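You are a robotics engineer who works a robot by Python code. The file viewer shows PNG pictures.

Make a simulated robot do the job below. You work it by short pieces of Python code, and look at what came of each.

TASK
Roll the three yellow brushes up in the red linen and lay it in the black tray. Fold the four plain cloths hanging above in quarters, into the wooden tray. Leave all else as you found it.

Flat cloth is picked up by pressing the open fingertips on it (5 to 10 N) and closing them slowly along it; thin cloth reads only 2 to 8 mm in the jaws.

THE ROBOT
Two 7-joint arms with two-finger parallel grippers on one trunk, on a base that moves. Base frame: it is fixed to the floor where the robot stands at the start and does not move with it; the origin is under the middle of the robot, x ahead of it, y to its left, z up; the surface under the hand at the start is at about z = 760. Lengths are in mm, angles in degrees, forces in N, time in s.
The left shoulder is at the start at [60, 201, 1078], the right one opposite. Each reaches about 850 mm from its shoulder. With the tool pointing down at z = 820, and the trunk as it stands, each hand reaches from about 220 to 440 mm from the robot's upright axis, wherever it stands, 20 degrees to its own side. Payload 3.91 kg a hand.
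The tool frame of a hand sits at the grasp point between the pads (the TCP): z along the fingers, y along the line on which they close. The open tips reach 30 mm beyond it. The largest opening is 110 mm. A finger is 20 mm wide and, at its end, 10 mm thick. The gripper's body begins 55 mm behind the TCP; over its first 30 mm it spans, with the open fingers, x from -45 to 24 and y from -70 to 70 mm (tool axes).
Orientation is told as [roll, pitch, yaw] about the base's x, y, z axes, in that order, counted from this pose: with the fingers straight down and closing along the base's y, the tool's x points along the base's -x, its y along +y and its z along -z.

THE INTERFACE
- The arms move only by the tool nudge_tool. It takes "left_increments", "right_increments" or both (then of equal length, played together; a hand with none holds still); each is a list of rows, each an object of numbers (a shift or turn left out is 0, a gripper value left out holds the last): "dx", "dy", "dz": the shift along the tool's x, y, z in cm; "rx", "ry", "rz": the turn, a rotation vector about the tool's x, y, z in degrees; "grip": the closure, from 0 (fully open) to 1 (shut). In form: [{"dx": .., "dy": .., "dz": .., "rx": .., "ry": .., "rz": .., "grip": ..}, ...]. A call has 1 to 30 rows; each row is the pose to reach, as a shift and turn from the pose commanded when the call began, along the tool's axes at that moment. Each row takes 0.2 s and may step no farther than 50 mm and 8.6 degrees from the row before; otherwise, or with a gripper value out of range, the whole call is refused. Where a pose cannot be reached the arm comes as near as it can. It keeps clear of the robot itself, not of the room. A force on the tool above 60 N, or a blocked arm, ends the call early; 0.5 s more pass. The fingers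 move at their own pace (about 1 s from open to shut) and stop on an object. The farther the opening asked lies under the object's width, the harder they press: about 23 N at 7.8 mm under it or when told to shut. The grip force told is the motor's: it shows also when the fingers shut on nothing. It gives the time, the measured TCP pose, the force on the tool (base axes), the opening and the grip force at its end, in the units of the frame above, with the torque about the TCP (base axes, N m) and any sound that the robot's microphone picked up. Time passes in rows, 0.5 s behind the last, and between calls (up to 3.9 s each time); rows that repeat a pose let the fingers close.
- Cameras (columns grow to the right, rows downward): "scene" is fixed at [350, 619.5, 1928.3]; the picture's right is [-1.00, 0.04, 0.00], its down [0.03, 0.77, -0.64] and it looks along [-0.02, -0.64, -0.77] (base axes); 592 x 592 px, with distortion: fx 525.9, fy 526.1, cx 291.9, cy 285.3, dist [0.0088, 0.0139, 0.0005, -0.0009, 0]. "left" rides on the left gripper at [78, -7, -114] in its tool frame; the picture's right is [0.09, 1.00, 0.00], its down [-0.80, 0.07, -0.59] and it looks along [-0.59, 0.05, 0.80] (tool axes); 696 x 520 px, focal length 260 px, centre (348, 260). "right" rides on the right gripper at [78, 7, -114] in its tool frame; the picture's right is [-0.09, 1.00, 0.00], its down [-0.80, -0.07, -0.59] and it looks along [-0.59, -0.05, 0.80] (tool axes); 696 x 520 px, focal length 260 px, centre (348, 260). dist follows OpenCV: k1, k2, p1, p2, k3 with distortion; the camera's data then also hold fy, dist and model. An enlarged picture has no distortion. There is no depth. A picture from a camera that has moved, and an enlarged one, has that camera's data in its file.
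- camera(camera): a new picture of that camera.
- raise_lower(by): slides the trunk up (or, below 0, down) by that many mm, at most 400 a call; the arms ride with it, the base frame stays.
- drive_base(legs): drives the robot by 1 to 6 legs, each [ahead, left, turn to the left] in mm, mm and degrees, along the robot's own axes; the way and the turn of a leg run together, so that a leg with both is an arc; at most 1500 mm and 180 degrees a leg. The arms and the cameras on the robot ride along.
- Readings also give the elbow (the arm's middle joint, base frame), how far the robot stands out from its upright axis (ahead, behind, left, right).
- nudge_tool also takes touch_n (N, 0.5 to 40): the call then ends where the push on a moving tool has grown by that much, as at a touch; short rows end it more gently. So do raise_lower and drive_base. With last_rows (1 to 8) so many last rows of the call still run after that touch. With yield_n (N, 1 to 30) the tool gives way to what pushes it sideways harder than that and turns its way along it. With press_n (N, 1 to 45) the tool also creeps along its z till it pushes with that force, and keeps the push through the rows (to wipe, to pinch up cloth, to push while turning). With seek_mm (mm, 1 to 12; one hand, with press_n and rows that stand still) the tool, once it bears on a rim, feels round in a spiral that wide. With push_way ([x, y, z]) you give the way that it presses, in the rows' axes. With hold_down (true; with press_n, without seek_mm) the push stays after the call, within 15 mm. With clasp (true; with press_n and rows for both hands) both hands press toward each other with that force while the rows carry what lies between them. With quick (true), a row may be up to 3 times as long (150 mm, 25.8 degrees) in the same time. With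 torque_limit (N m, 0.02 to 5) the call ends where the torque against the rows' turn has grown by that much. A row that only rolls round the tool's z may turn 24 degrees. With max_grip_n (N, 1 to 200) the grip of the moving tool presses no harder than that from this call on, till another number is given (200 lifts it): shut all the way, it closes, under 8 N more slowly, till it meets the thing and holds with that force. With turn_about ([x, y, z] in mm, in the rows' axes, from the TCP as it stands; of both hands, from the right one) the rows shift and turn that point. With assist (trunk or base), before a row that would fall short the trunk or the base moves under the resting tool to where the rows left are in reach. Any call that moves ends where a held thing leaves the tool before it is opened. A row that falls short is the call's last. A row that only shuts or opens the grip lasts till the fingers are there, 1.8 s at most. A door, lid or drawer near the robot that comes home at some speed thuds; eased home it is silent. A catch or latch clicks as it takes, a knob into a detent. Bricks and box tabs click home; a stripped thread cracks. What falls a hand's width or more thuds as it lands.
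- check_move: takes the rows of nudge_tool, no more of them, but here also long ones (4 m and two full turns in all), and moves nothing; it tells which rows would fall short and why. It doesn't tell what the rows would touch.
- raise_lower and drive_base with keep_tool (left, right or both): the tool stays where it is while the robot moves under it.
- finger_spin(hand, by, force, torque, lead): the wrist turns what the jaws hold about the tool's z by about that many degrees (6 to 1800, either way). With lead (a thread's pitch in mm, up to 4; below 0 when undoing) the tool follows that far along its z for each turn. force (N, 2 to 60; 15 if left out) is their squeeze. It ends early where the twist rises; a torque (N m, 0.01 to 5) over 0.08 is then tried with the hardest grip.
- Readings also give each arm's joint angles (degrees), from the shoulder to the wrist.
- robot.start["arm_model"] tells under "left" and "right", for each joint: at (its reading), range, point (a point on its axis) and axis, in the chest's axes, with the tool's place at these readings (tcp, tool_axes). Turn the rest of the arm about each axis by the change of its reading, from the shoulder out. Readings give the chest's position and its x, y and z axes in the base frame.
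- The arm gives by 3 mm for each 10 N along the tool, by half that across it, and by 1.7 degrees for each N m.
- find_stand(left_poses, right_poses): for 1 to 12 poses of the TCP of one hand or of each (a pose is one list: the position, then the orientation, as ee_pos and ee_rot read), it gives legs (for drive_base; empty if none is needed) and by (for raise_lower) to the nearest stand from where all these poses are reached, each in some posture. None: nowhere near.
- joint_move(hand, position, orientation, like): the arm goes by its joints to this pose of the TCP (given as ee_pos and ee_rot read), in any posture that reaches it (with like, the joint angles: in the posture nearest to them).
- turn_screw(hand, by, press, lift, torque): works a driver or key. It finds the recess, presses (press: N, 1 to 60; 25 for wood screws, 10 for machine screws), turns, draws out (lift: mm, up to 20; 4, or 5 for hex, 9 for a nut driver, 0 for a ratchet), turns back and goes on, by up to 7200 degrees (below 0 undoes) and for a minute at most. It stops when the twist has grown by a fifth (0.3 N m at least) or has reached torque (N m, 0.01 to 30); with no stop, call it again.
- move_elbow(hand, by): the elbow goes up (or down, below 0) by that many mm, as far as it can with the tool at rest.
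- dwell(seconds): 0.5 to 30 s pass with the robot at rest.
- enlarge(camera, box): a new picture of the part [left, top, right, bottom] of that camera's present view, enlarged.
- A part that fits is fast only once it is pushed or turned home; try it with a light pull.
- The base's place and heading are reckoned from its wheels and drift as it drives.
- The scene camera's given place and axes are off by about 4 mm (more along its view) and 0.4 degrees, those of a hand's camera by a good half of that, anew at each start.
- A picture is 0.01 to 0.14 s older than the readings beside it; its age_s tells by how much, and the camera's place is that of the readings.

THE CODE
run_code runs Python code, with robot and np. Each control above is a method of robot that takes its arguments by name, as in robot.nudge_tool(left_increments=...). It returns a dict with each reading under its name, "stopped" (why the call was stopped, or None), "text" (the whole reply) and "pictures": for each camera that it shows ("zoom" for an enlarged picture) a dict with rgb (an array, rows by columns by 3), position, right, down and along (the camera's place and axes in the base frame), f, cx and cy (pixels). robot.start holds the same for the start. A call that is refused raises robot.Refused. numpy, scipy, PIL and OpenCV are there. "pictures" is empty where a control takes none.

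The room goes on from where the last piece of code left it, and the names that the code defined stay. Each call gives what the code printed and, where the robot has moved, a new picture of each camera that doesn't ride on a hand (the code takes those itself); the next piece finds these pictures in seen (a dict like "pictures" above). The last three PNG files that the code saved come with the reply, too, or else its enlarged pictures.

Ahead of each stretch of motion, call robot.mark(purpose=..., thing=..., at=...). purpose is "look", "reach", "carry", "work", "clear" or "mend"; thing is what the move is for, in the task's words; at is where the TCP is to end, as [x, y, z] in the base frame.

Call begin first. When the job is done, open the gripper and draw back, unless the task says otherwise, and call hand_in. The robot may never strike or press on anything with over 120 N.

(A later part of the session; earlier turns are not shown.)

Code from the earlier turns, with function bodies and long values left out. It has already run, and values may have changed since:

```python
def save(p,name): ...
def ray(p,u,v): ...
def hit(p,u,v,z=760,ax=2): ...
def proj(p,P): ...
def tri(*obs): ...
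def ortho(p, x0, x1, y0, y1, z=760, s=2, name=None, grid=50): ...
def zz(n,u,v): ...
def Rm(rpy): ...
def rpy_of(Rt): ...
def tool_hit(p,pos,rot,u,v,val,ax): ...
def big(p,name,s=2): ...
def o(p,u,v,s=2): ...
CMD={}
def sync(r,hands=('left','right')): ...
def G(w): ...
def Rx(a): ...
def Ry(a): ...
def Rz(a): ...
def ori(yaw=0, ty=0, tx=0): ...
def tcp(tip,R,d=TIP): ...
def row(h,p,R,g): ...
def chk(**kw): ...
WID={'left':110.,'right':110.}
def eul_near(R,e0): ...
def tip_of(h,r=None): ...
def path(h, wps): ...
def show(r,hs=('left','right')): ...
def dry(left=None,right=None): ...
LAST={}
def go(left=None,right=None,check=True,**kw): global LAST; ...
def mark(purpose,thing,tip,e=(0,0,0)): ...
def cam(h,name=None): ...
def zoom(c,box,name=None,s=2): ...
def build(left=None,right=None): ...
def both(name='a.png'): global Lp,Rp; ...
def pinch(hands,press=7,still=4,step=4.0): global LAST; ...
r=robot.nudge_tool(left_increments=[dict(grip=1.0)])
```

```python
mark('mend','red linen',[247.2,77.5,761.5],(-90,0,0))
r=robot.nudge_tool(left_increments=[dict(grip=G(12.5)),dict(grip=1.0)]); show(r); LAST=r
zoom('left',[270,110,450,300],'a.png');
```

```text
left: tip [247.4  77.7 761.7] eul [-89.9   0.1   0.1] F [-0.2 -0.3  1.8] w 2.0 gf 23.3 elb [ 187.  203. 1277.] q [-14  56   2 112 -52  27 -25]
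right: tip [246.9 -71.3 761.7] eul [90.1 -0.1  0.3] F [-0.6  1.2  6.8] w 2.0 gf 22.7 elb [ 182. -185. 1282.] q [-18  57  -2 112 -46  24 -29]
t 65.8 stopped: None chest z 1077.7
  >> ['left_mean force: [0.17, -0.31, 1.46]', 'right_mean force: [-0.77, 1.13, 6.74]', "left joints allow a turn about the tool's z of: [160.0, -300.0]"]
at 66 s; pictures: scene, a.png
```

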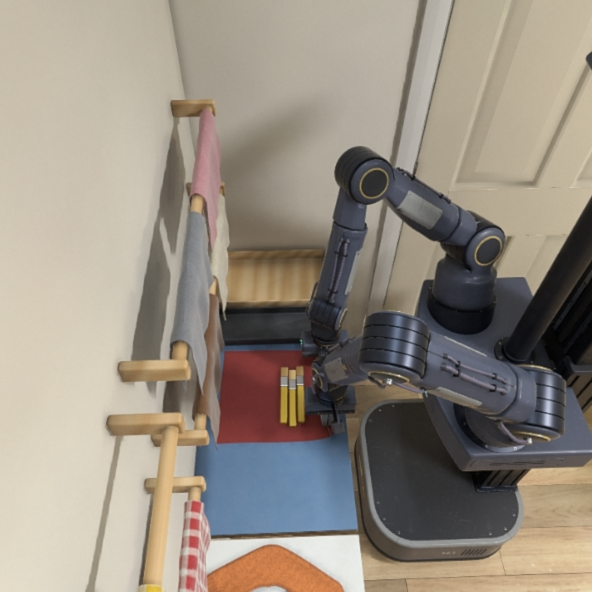

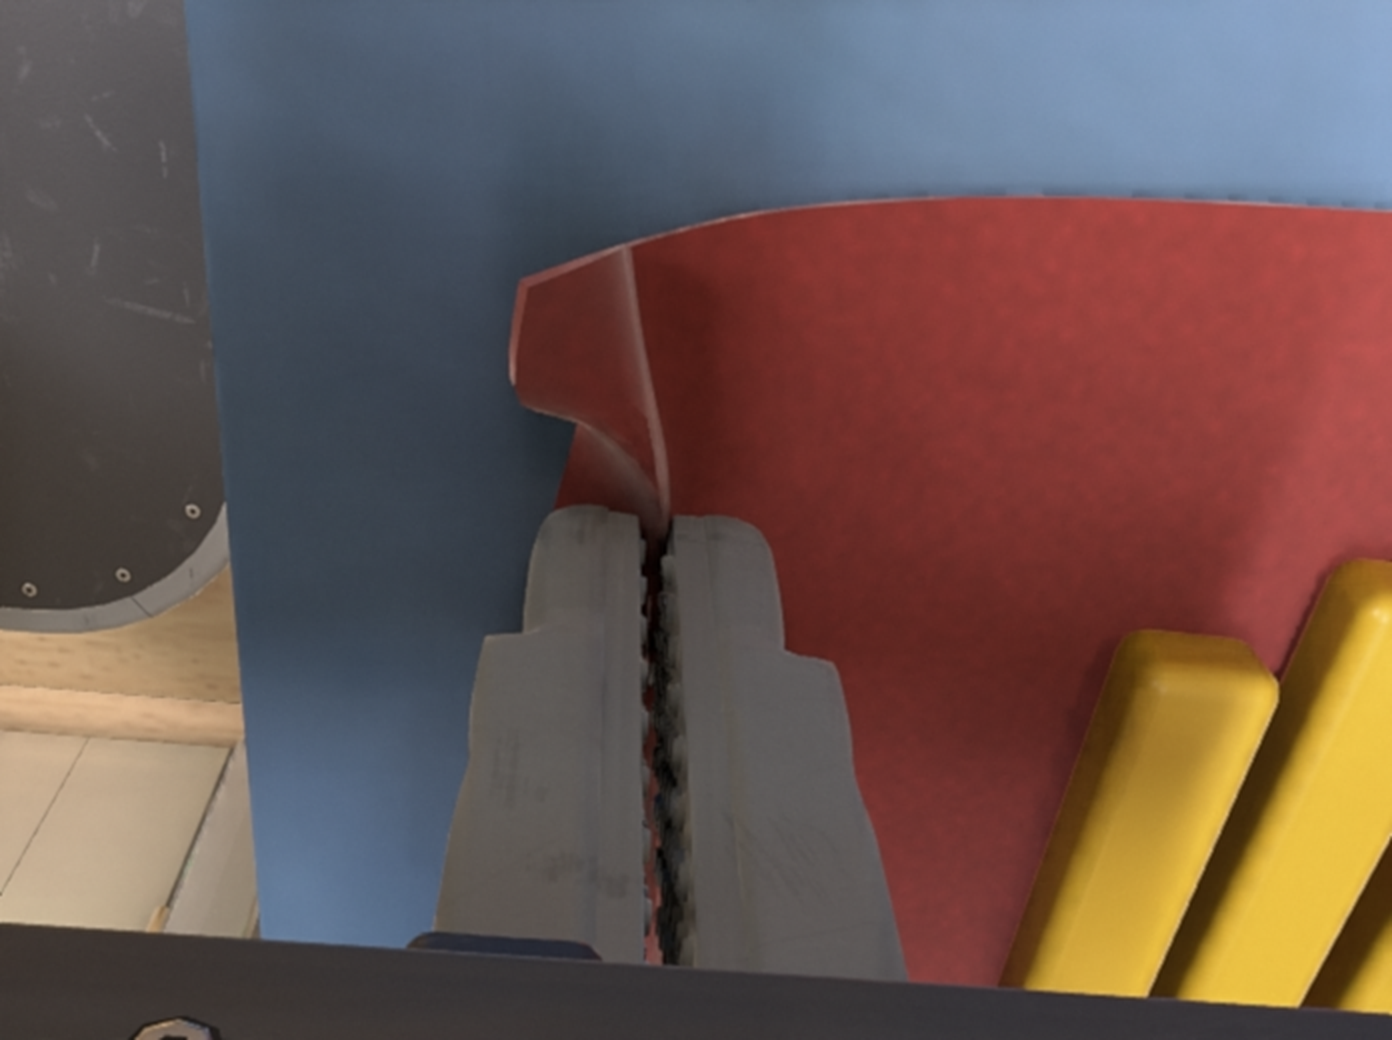

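```python
mark('work','red linen',[332,77,784],(-90,35,0))
arc=[(2,[253,783],3),(2,[270,802],10),(3,[298,809],22),(3,[320,799],31),(2,[331,785],35)]
r=go(left=[(n,[x,77,z],(-90,t,0),0) for n,(x,z),t in arc],right=[(n,[x,-71,z],(90,t,0),0) for n,(x,z),t in arc])
both(); zs=zoom('scene',[240,330,360,460],'c.png')
```

```text
left: tip [330.4  77.2 782.7] eul [-90.1  34.9   0.2] F [ 0.  -0.4  0.2] w 2.0 gf 23.0 elb [ 243.9  222.  1146. ] q [ -1  78  17  57 -27  87 -62]
right: tip [331.8 -71.9 781.7] eul [89.9 34.9 -0.1] F [-0.3  0.4 -0.4] w 2.0 gf 22.6 elb [ 243. -210. 1149.] q [ -3  78  14  56 -23  87 -63]
t 69.2 stopped: None chest z 1077.6
  >> ["left joints allow a turn about the tool's z of: [120.0, -270.0]", "right joints allow a turn about the tool's z of: [270.0, -120.0]"]
at 69 s; pictures: scene, a.png, c.png
```

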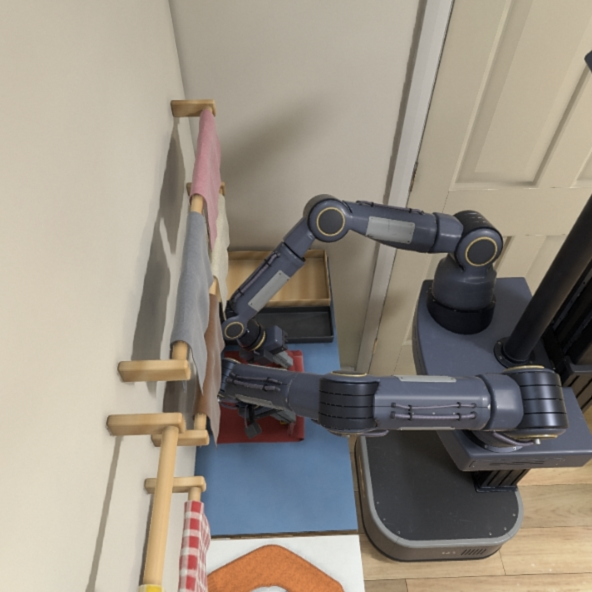

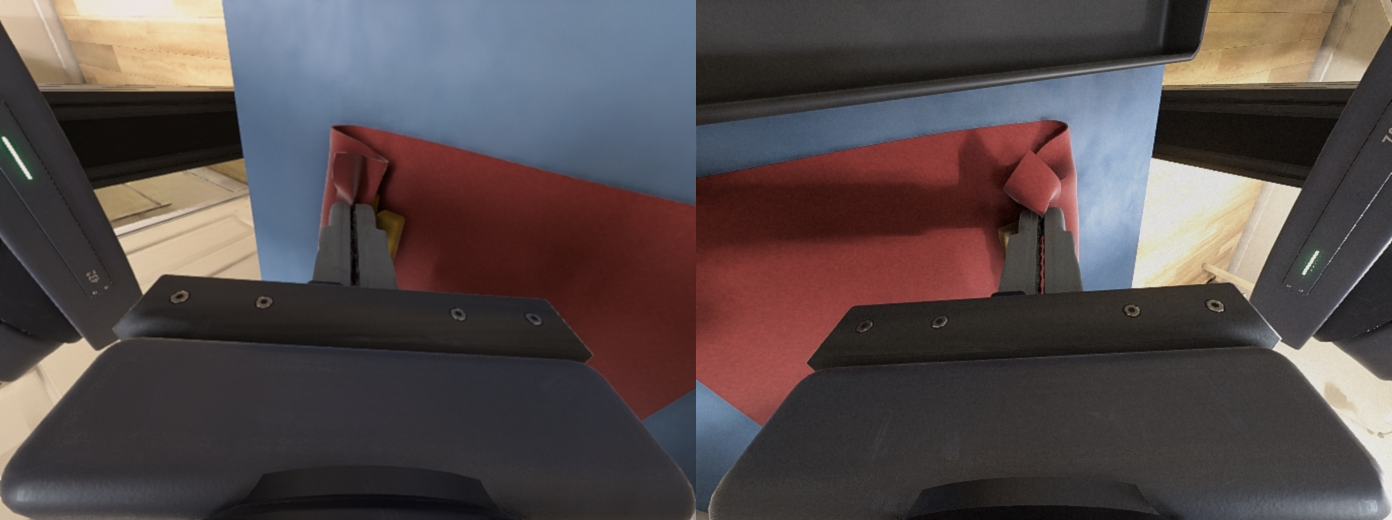

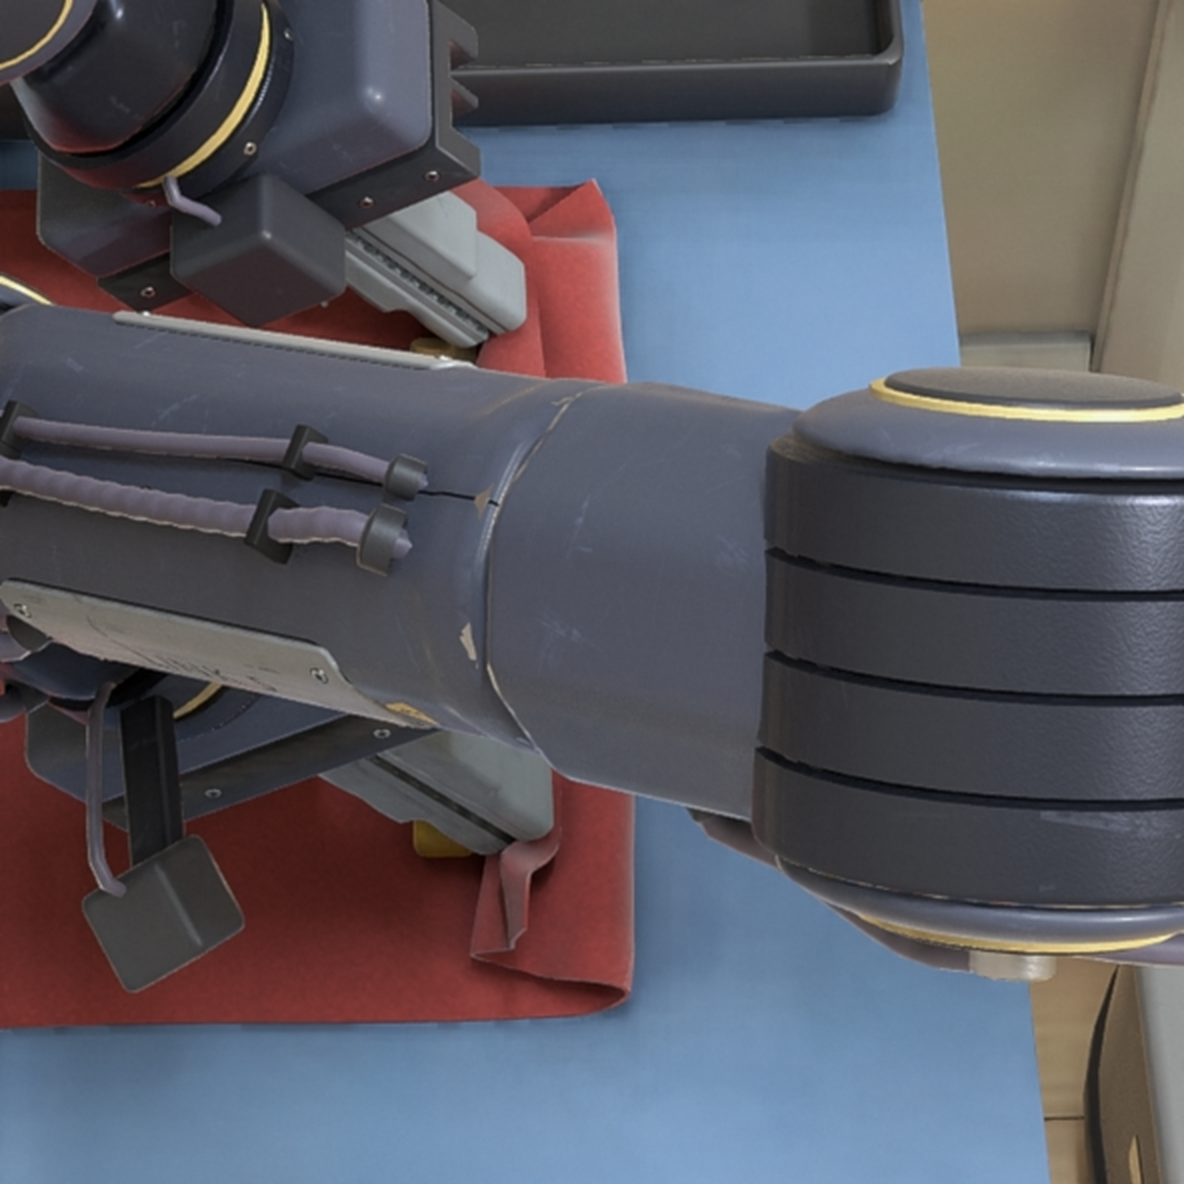

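```python
mark('reach','red linen',[480,77,775],(-90,0,-30))
def sym(wps,yl,yr):
    Lw=[(n,None if p is None else [p[0],yl,p[1]],None if e is None else (-90,e[0],-e[1]),w) for n,p,e,w in wps]
    Rw=[(n,None if p is None else [p[0],yr,p[1]],None if e is None else (90,e[0],e[1]),w) for n,p,e,w in wps]
    return dict(left=Lw,right=Rw)
r=go(**sym([(1,None,None,16),(3,(358,789),(30,6),18),(4,(420,790),(14,24),30),(4,(478,776),(0,30),30)],77,-71))
both(); zs=zoom('scene',[200,330,360,460],'c.png')
```

```text
left: tip [477.9  77.6 773.9] eul [-89.9   0.3 -30. ] F [ 0.1 -0.1  0.1] w 29.6 gf 0.0 elb [ 228.  314. 1127.] q [ 16  76  29  57 -23  53 -83]
right: tip [477.5 -72.3 772.2] eul [89.8  0.2 29.6] F [-0.2 -0.2  0.4] w 30.3 gf 0.1 elb [ 230. -304. 1133.] q [ 14  75  26  57 -19  52 -84]
t 73.2 stopped: None chest z 1077.6
  >> ["left joints allow a turn about the tool's z of: [100.0, -290.0]", "right joints allow a turn about the tool's z of: [290.0, -100.0]"]
at 73 s; pictures: scene, a.png, c.png
```

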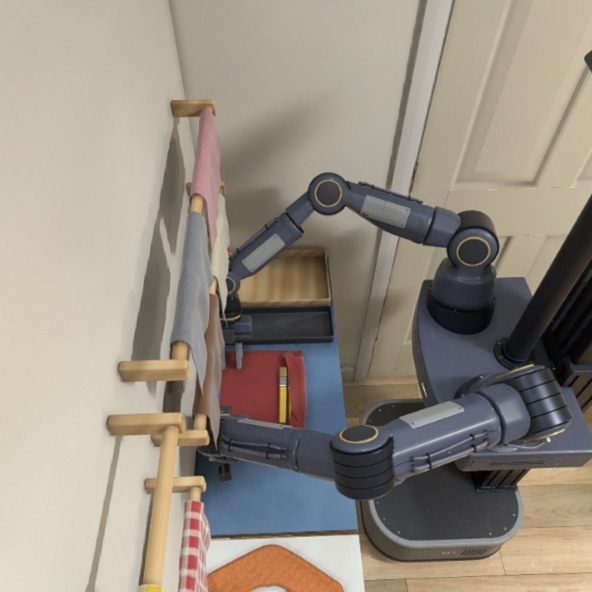

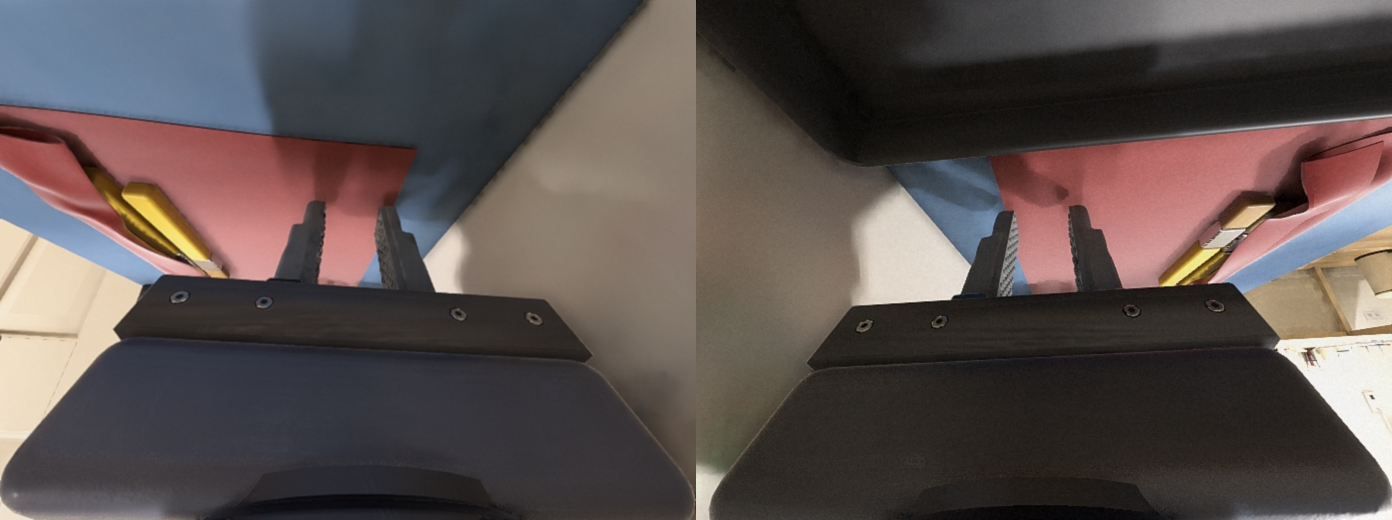

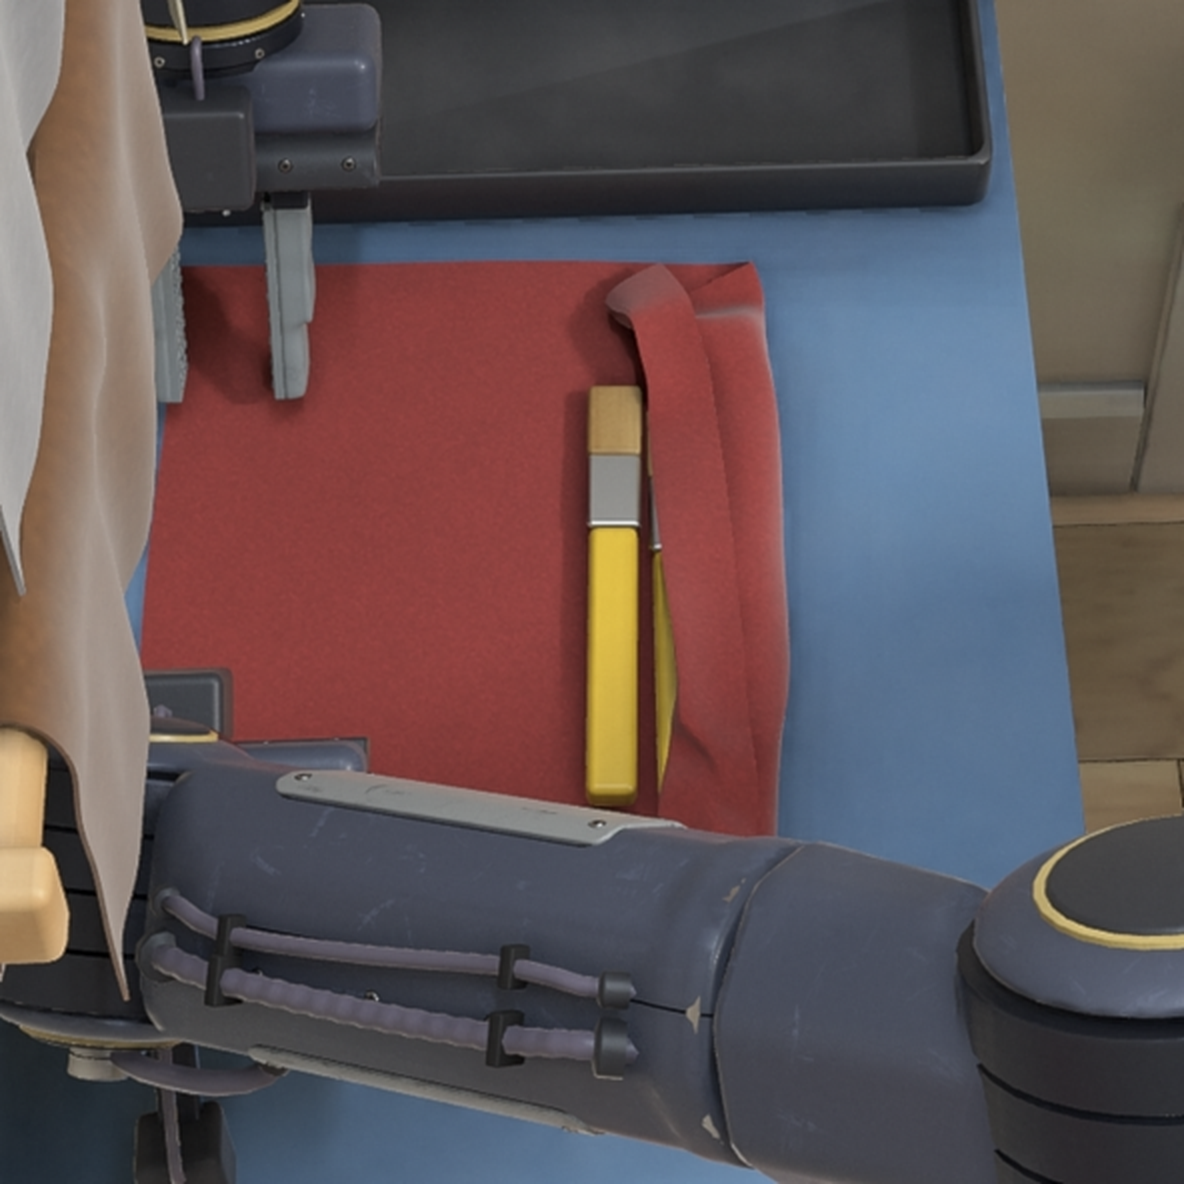

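```python
ortho(zs,260,520,-150,150,z=777,s=4,name='b.png',grid=20)
zoom('left',[0,90,240,300],'a.png');zoom('right',[450,110,696,300],'c.png');
```

```text
at 73 s; pictures: b.png, a.png, c.png
```

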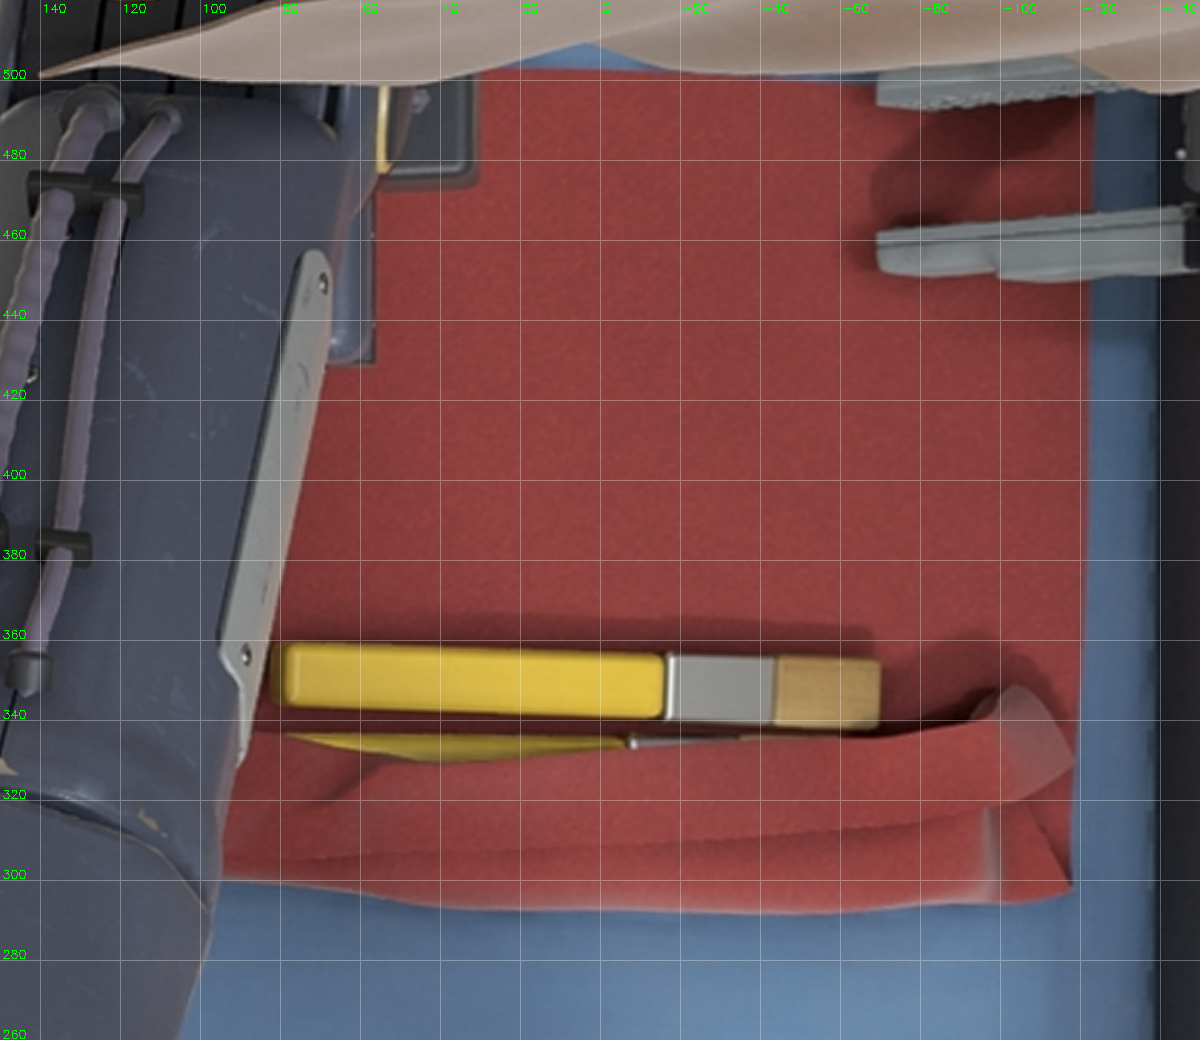

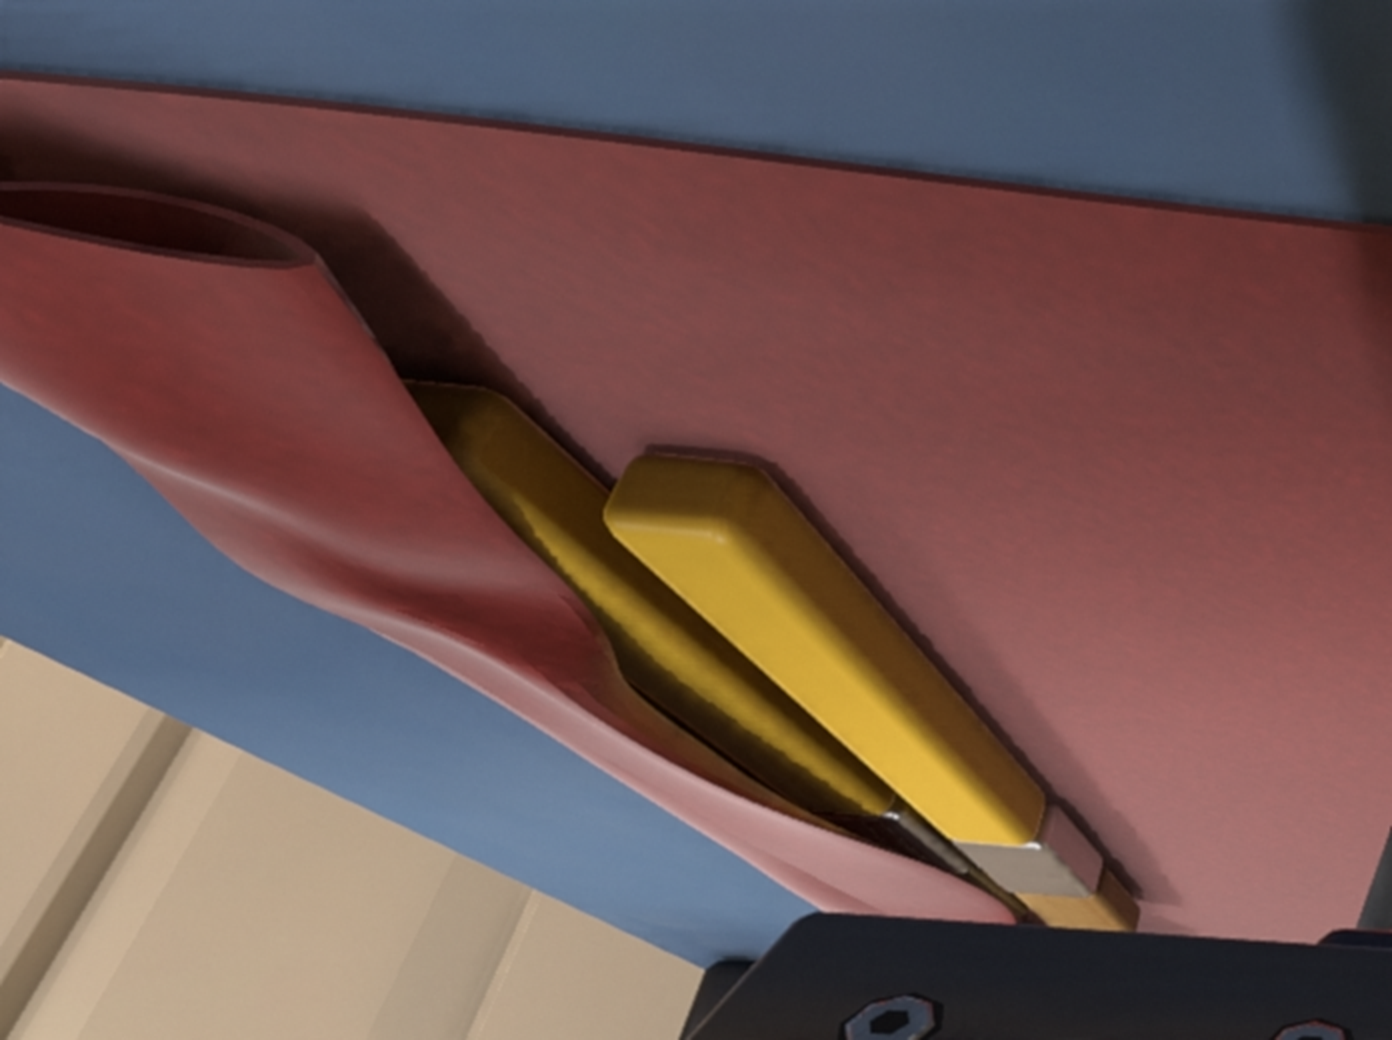

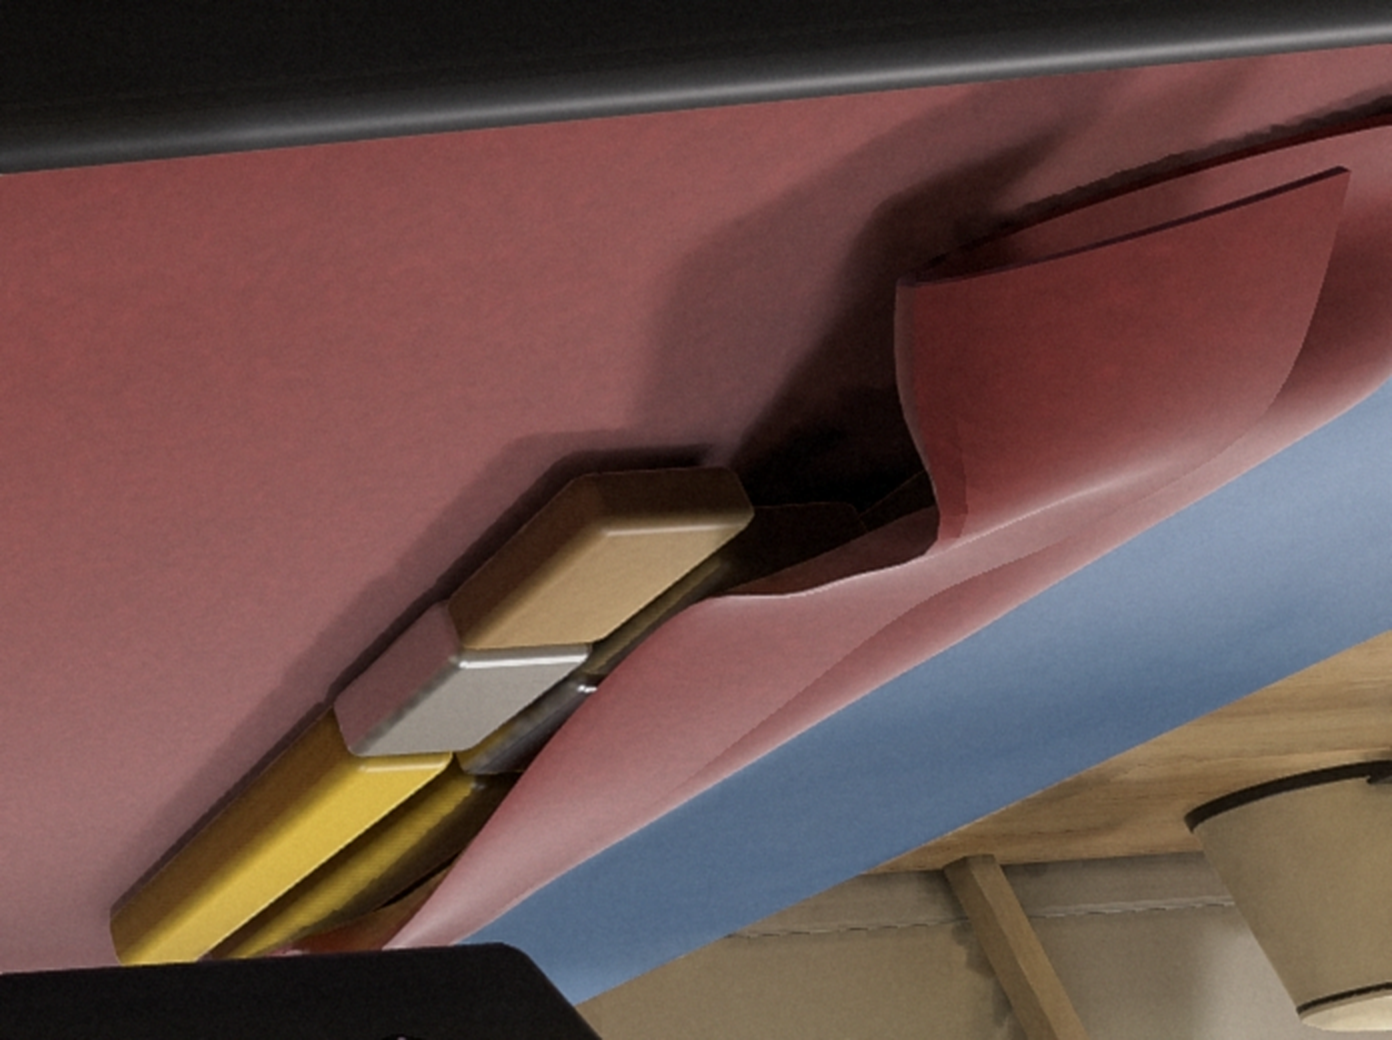

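```python
mark('mend','red linen',[318,60,792],(-90,0,-12))
r=go(**sym([(3,(440,792),(-8,28),34),(6,(318,793),(0,13),38)],60,-52))
both(); zoom('left',[250,90,450,300],'b.png');zoom('right',[250,90,450,300],'c.png');
```

```text
left: tip [317.7  60.8 791.1] eul [-90.    0.1 -13. ] F [ 0.3  0.  -0.1] w 36.7 gf 0.0 elb [ 188.  261. 1265.] q [ -2  54  10 101 -31  30 -55]
right: tip [317.8 -53.5 789.7] eul [89.6  0.  12.7] F [-0.5 -0.2 -0.3] w 37.1 gf 0.0 elb [ 188. -244. 1269.] q [ -5  55   6 100 -27  29 -57]
t 75.6 stopped: None chest z 1077.6
  >> ["left joints allow a turn about the tool's z of: [140.0, -300.0]", "right joints allow a turn about the tool's z of: [300.0, -140.0]"]
at 76 s; pictures: scene, a.png, b.png, c.png
```

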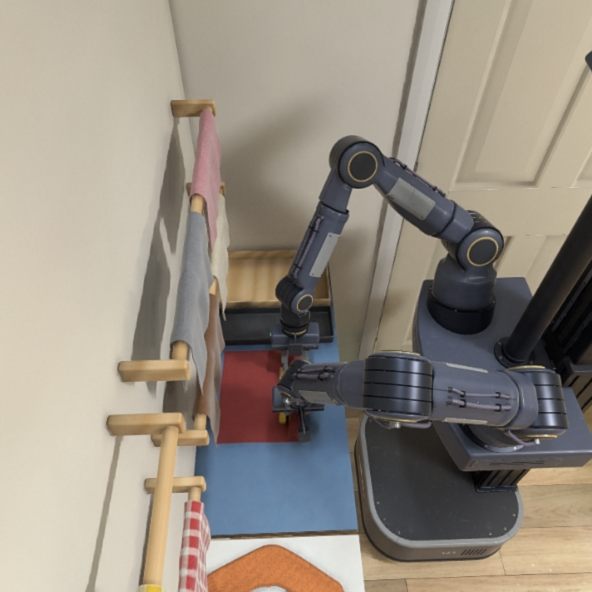

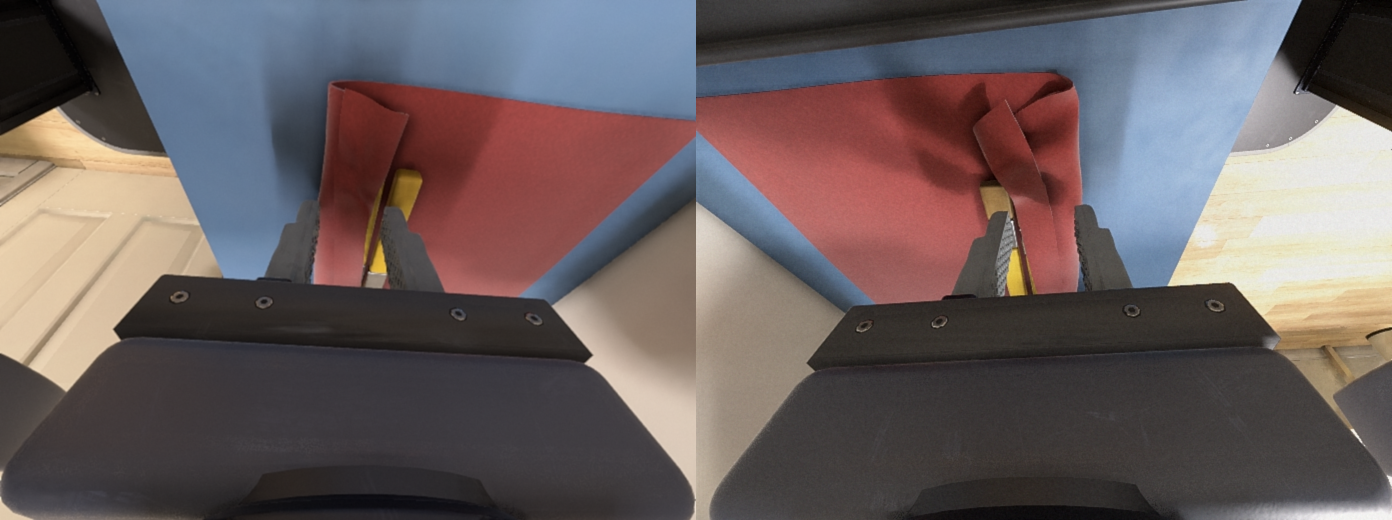

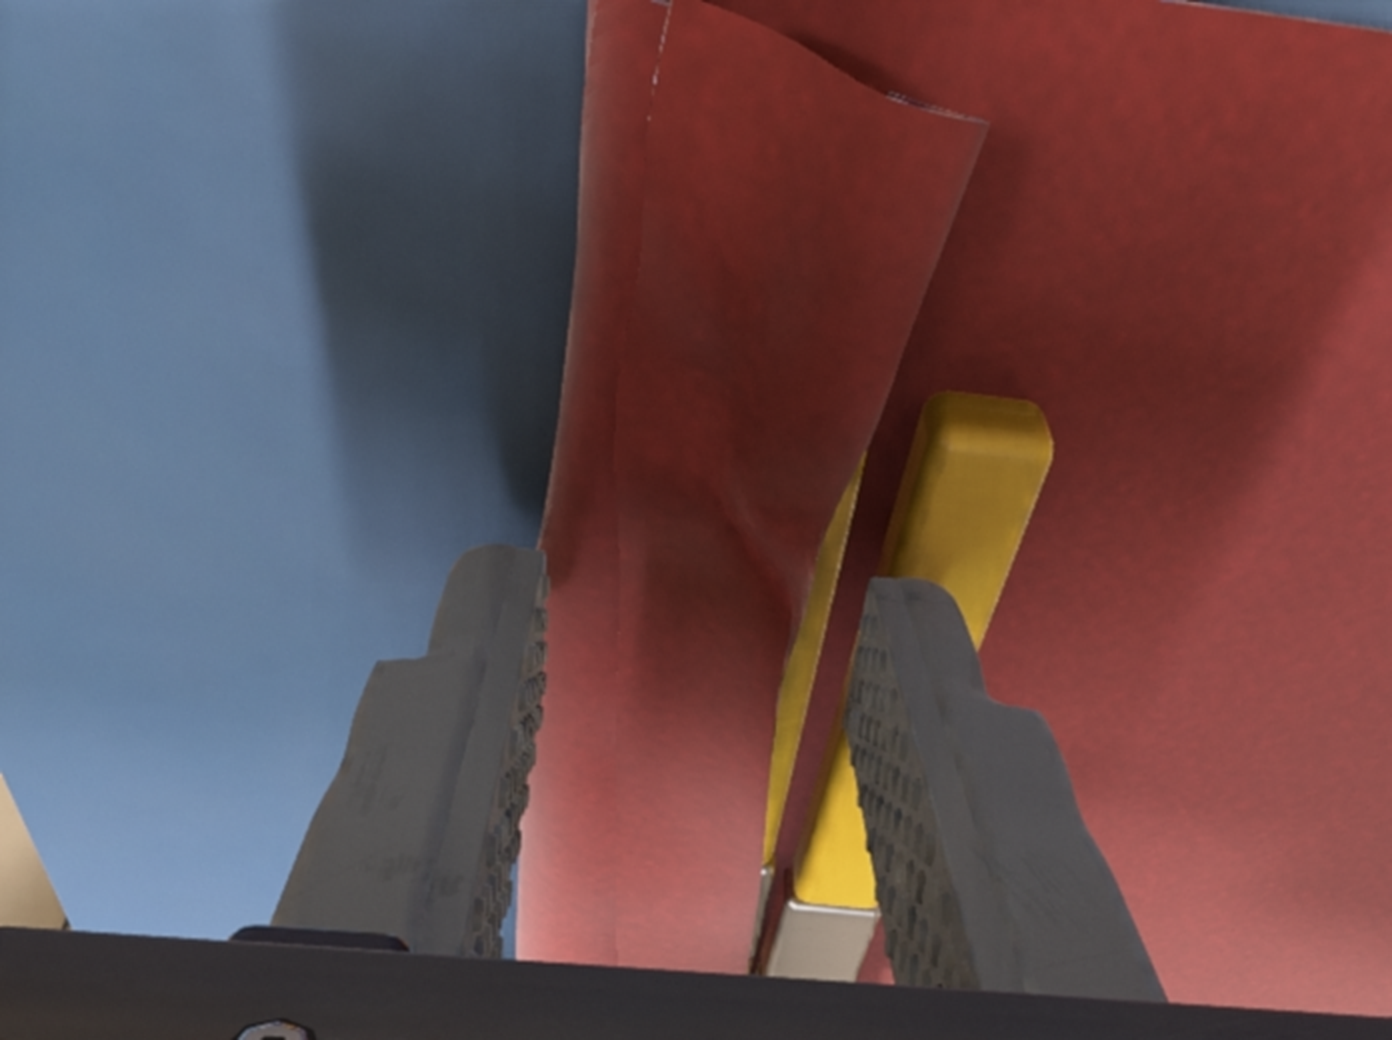

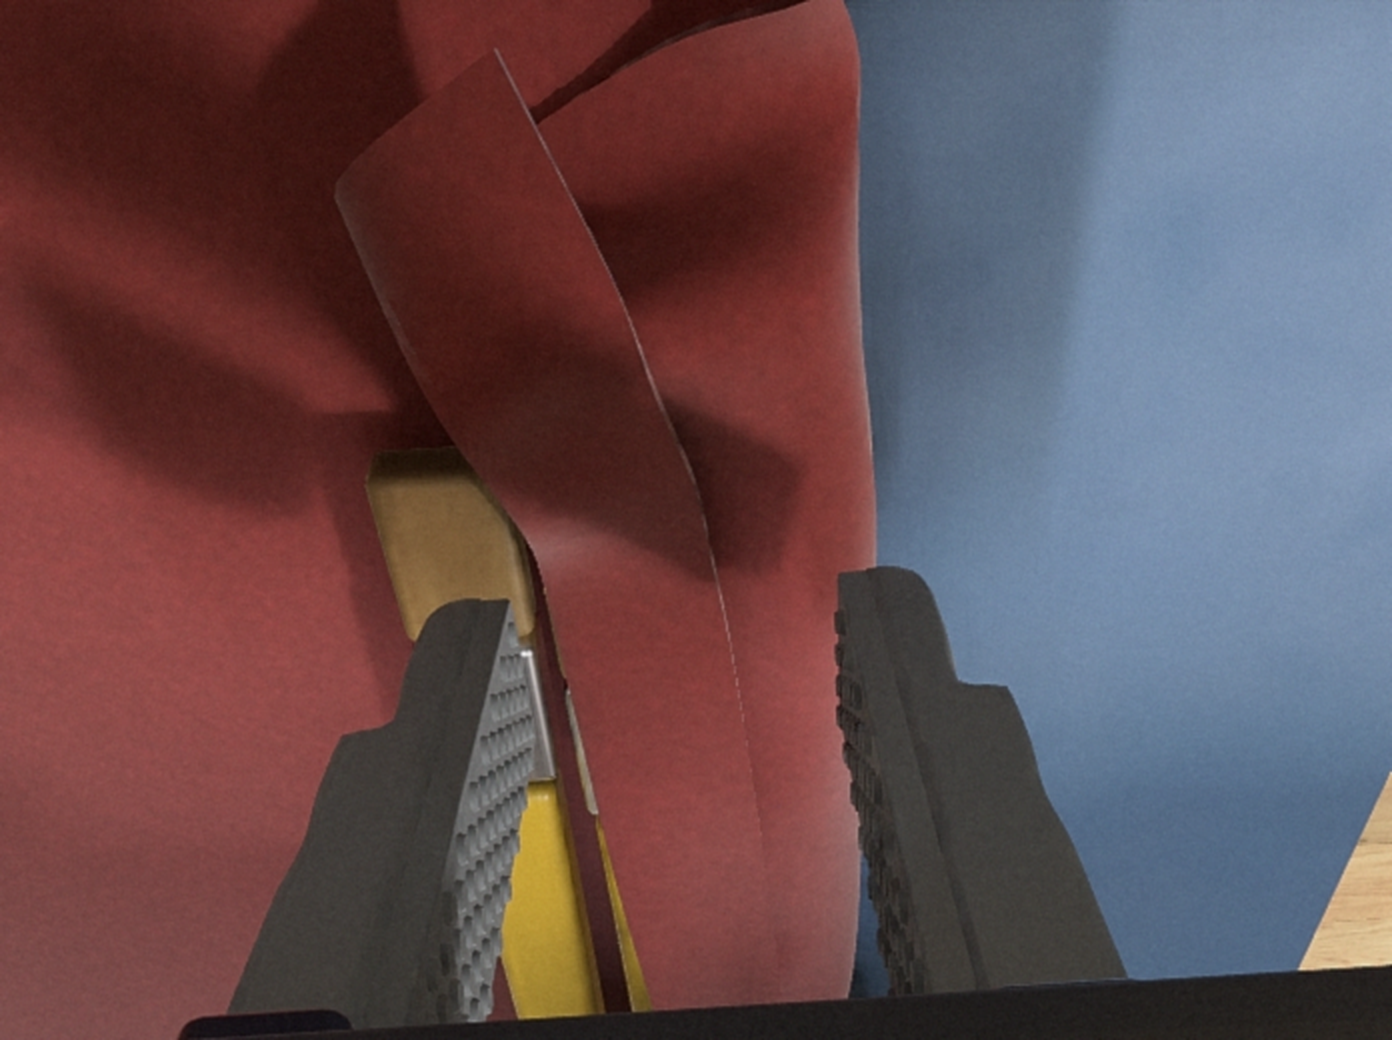

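```python
zr_now=zoom('right',[250,90,450,300]); zr_old=dict(zoom('right',[450,110,696,300]))
def repose(p,h,tip,e):
    p=dict(p); P0=np.array(LAST[h+'_ee_pos']);Rn=Rm(LAST[h+'_ee_rot']); R1=ori(*e); P1=tcp(tip,R1); D=R1@Rn.T
    p['position']=P1+D@(p['position']-P0)
    for k_ in('right','down','along'): p[k_]=D@p[k_]
    return p
zr_old=repose(zr_old,'right',[477.5,-72.3,772.2],(89.8,0.2,29.6))
print('v0 corner',tri(o(zr_now,497,48),o(zr_old,1347,172)),tri(o(zr_now,497,48),o(zr_old,1347,172),o(zs,660,264)))
print('v1 corner',tri(o(zr_now,336,188),o(zr_old,905,282)))
print('bristle top',tri(o(zr_now,368,484),o(zr_old,592,533)))
# free edge: intersect present rays with the curve seen before
curve=np.array([(1347,172),(1325,270),(1300,350),(1265,420),(1200,470),(1130,510),(1070,542),(1000,570),(910,610),(800,690),(700,775)],float)
cv_=np.vstack([np.linspace(curve[i],curve[i+1],20) for i in range(len(curve)-1)])
for u,v in [(545,135),(590,230),(630,320),(670,420),(700,500),(716,580),(738,680),(760,820)]:
    best=min((tri(o(zr_now,u,v),o(zr_old,*c)) for c in cv_),key=lambda t:sum(t[1])); print((u,v),best)
big(zoom('right',[290,90,400,230]),'a.png')
```

```text
v0 corner (array([ 330.1, -119.3,  774.3]), [0.1, 0.1]) (array([ 329.7, -119.4,  774.3]), [0.4, 0.2, 0.5])
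v1 corner (array([ 350.4, -106.4,  769.9]), [0.2, 0.2])
bristle top (array([356.5, -71.8, 771.5]), [0.1, 0.1])
(545, 135) (array([ 326.5, -112.5,  777.9]), [0.0, 0.0])
(590, 230) (array([ 323.1, -104.7,  781.5]), [0.1, 0.1])
(630, 320) (array([320.2, -95.7, 783.1]), [0.0, 0.0])
(670, 420) (array([317.3, -82.9, 781.7]), [0.0, 0.0])
(700, 500) (array([314.9, -70.2, 778.9]), [0.0, 0.0])
(716, 580) (array([313.9, -56.4, 776.6]), [0.1, 0.1])
(738, 680) (array([312.2, -38.4, 776.6]), [0.1, 0.1])
(760, 820) (array([309.8, -13.7, 778.9]), [1.8, 1.8])
at 76 s; pictures: a.png
```

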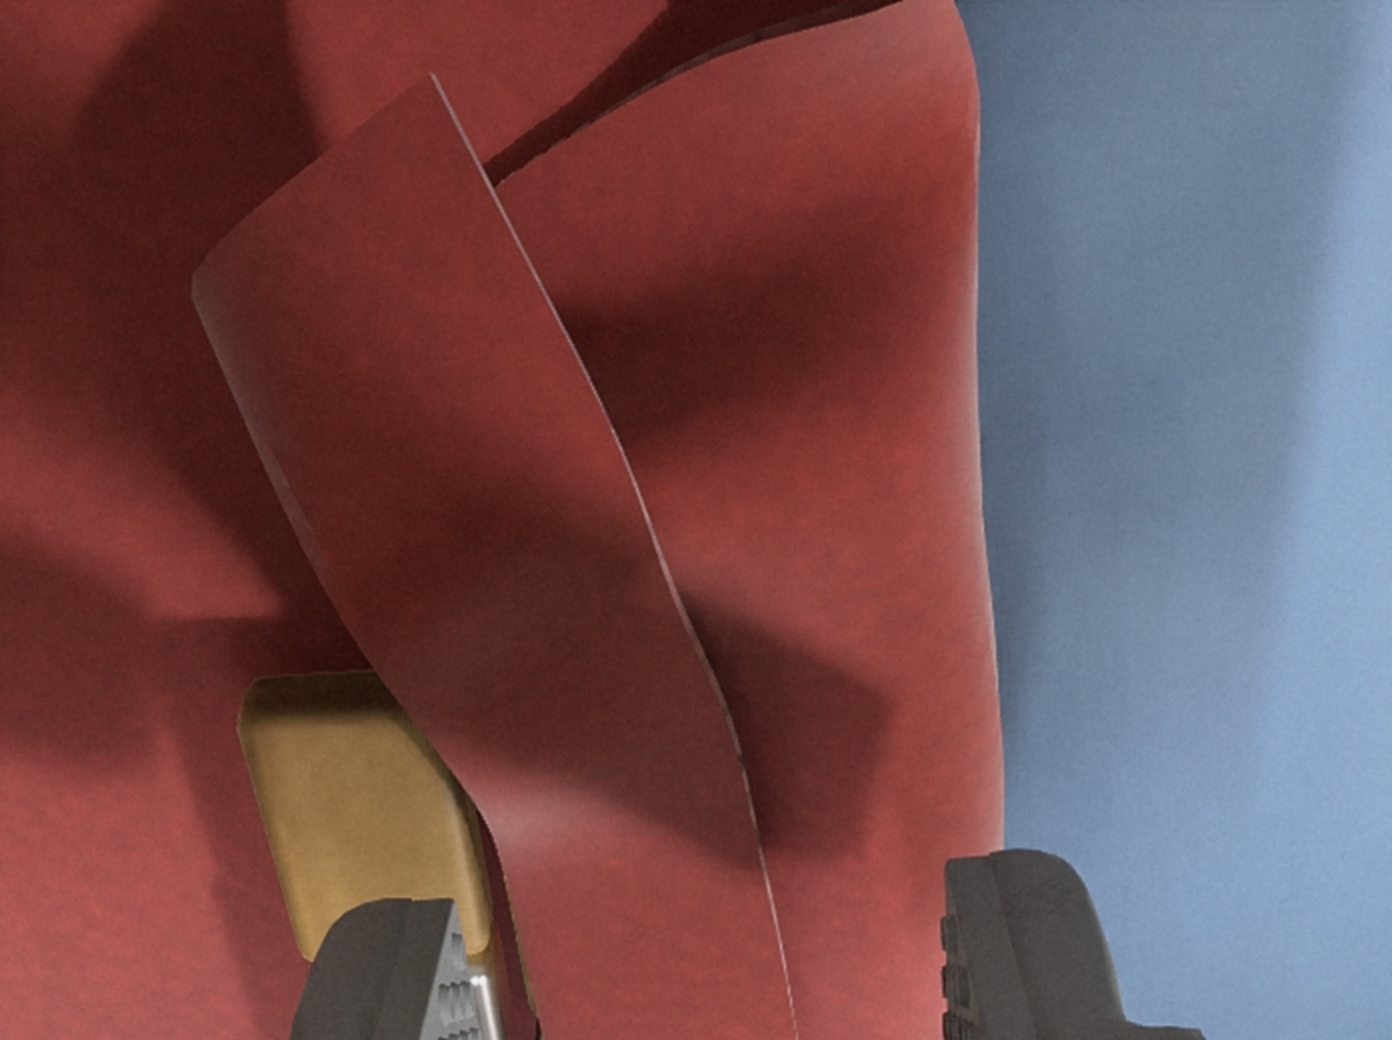

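```python
def match(pa,pts,pb,curve):
    curve=np.array(curve,float); cv_=np.vstack([np.linspace(curve[i],curve[i+1],30) for i in range(len(curve)-1)])
    return [min((tri(o(pa,u,v),o(pb,*c)) for c in cv_),key=lambda t:sum(t[1])) for u,v in pts]
n_=np.array([0,-np.sin(np.radians(27)),np.cos(np.radians(27))]); t_=np.array([0,n_[2],-n_[1]])
for P,e in match(zr_now,[(540,122),(620,70),(700,30),(790,5)],zr_old,[(915,272),(1000,235),(1100,202),(1250,160),(1392,118),(1500,90)]):
    print(P,e,'n',round(P@n_,1),'t',round(P@t_,1))
for P in ([330.1,-119.3,774.3],[326.5,-112.5,777.9],[323.1,-104.7,781.5],[320.2,-95.7,783.1],[350.4,-106.4,769.9]): print(P,'n',round(P@n_,1),'t',round(P@t_,1))
pr=np.array(LAST['right_ee_pos']); rr=LAST['right_ee_rot']
for u,v in [(505,600),(840,572)]:
    print('fingertip corner in tool axes',tool_hit(zr_now,pr,rr,u/2,v/2,10,0),tool_hit(zr_now,pr,rr,u/2,v/2,30,2))
```

```text
[ 328.4 -108.7  764. ] [0.0, 0.0] n 730.0 t 250.0
[ 319.2 -113.1  764.4] [0.0, 0.0] n 732.4 t 246.3
[ 310.7 -115.8  764.2] [0.0, 0.0] n 733.4 t 243.8
[ 302.  -113.9  759.8] [1.9, 1.9] n 728.7 t 243.4
[330.1, -119.3, 774.3] n 744.1 t 245.2
[326.5, -112.5, 777.9] n 744.2 t 252.9
[323.1, -104.7, 781.5] n 743.9 t 261.5
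[320.2, -95.7, 783.1] n 741.2 t 270.3
[350.4, -106.4, 769.9] n 734.3 t 254.7
fingertip corner in tool axes [ 10.  -22.   31.9] [ 10.9 -21.7  30. ]
fingertip corner in tool axes [10.  19.  32.2] [11.  18.8 30. ]
at 76 s; pictures: none, as the robot has not moved
```

```python
def PN(x,t,n): return np.array([x,0,0])+t*t_+n*n_
E=(90,-45,27); u_=-ori(*E)[:,1]; print(u_)
def near(x,t,n,w): return PN(x,t,n)+u_*w/2
mark('mend','red linen',near(336,254,737.5,26),E)
r=go(right=[(4,near(298,262,765,26),(90,-25,20),30),(4,near(312,254,742,26),E,26),(3,near(336,254,737.8,26),E,26)])
both(); zoom('right',[270,120,430,290],'c.png');zoom('scene',[260,325,330,395],'b.png');
```

```text
[ 0.7 -0.3  0.6]
right: tip [ 341.3 -114.7  780.6] eul [ 89. -44.  26.] F [-5.1 -0.8 11.4] w 26.9 gf 0.1 elb [ 208. -211. 1243.] q [ -9  62 -18 125 -19 -54 -62]
t 78.2 stopped: None chest z 1077.7
  >> ["right joints allow a turn about the tool's z of: [360.0, -190.0]"]
at 78 s; pictures: scene, a.png, c.png, b.png
```

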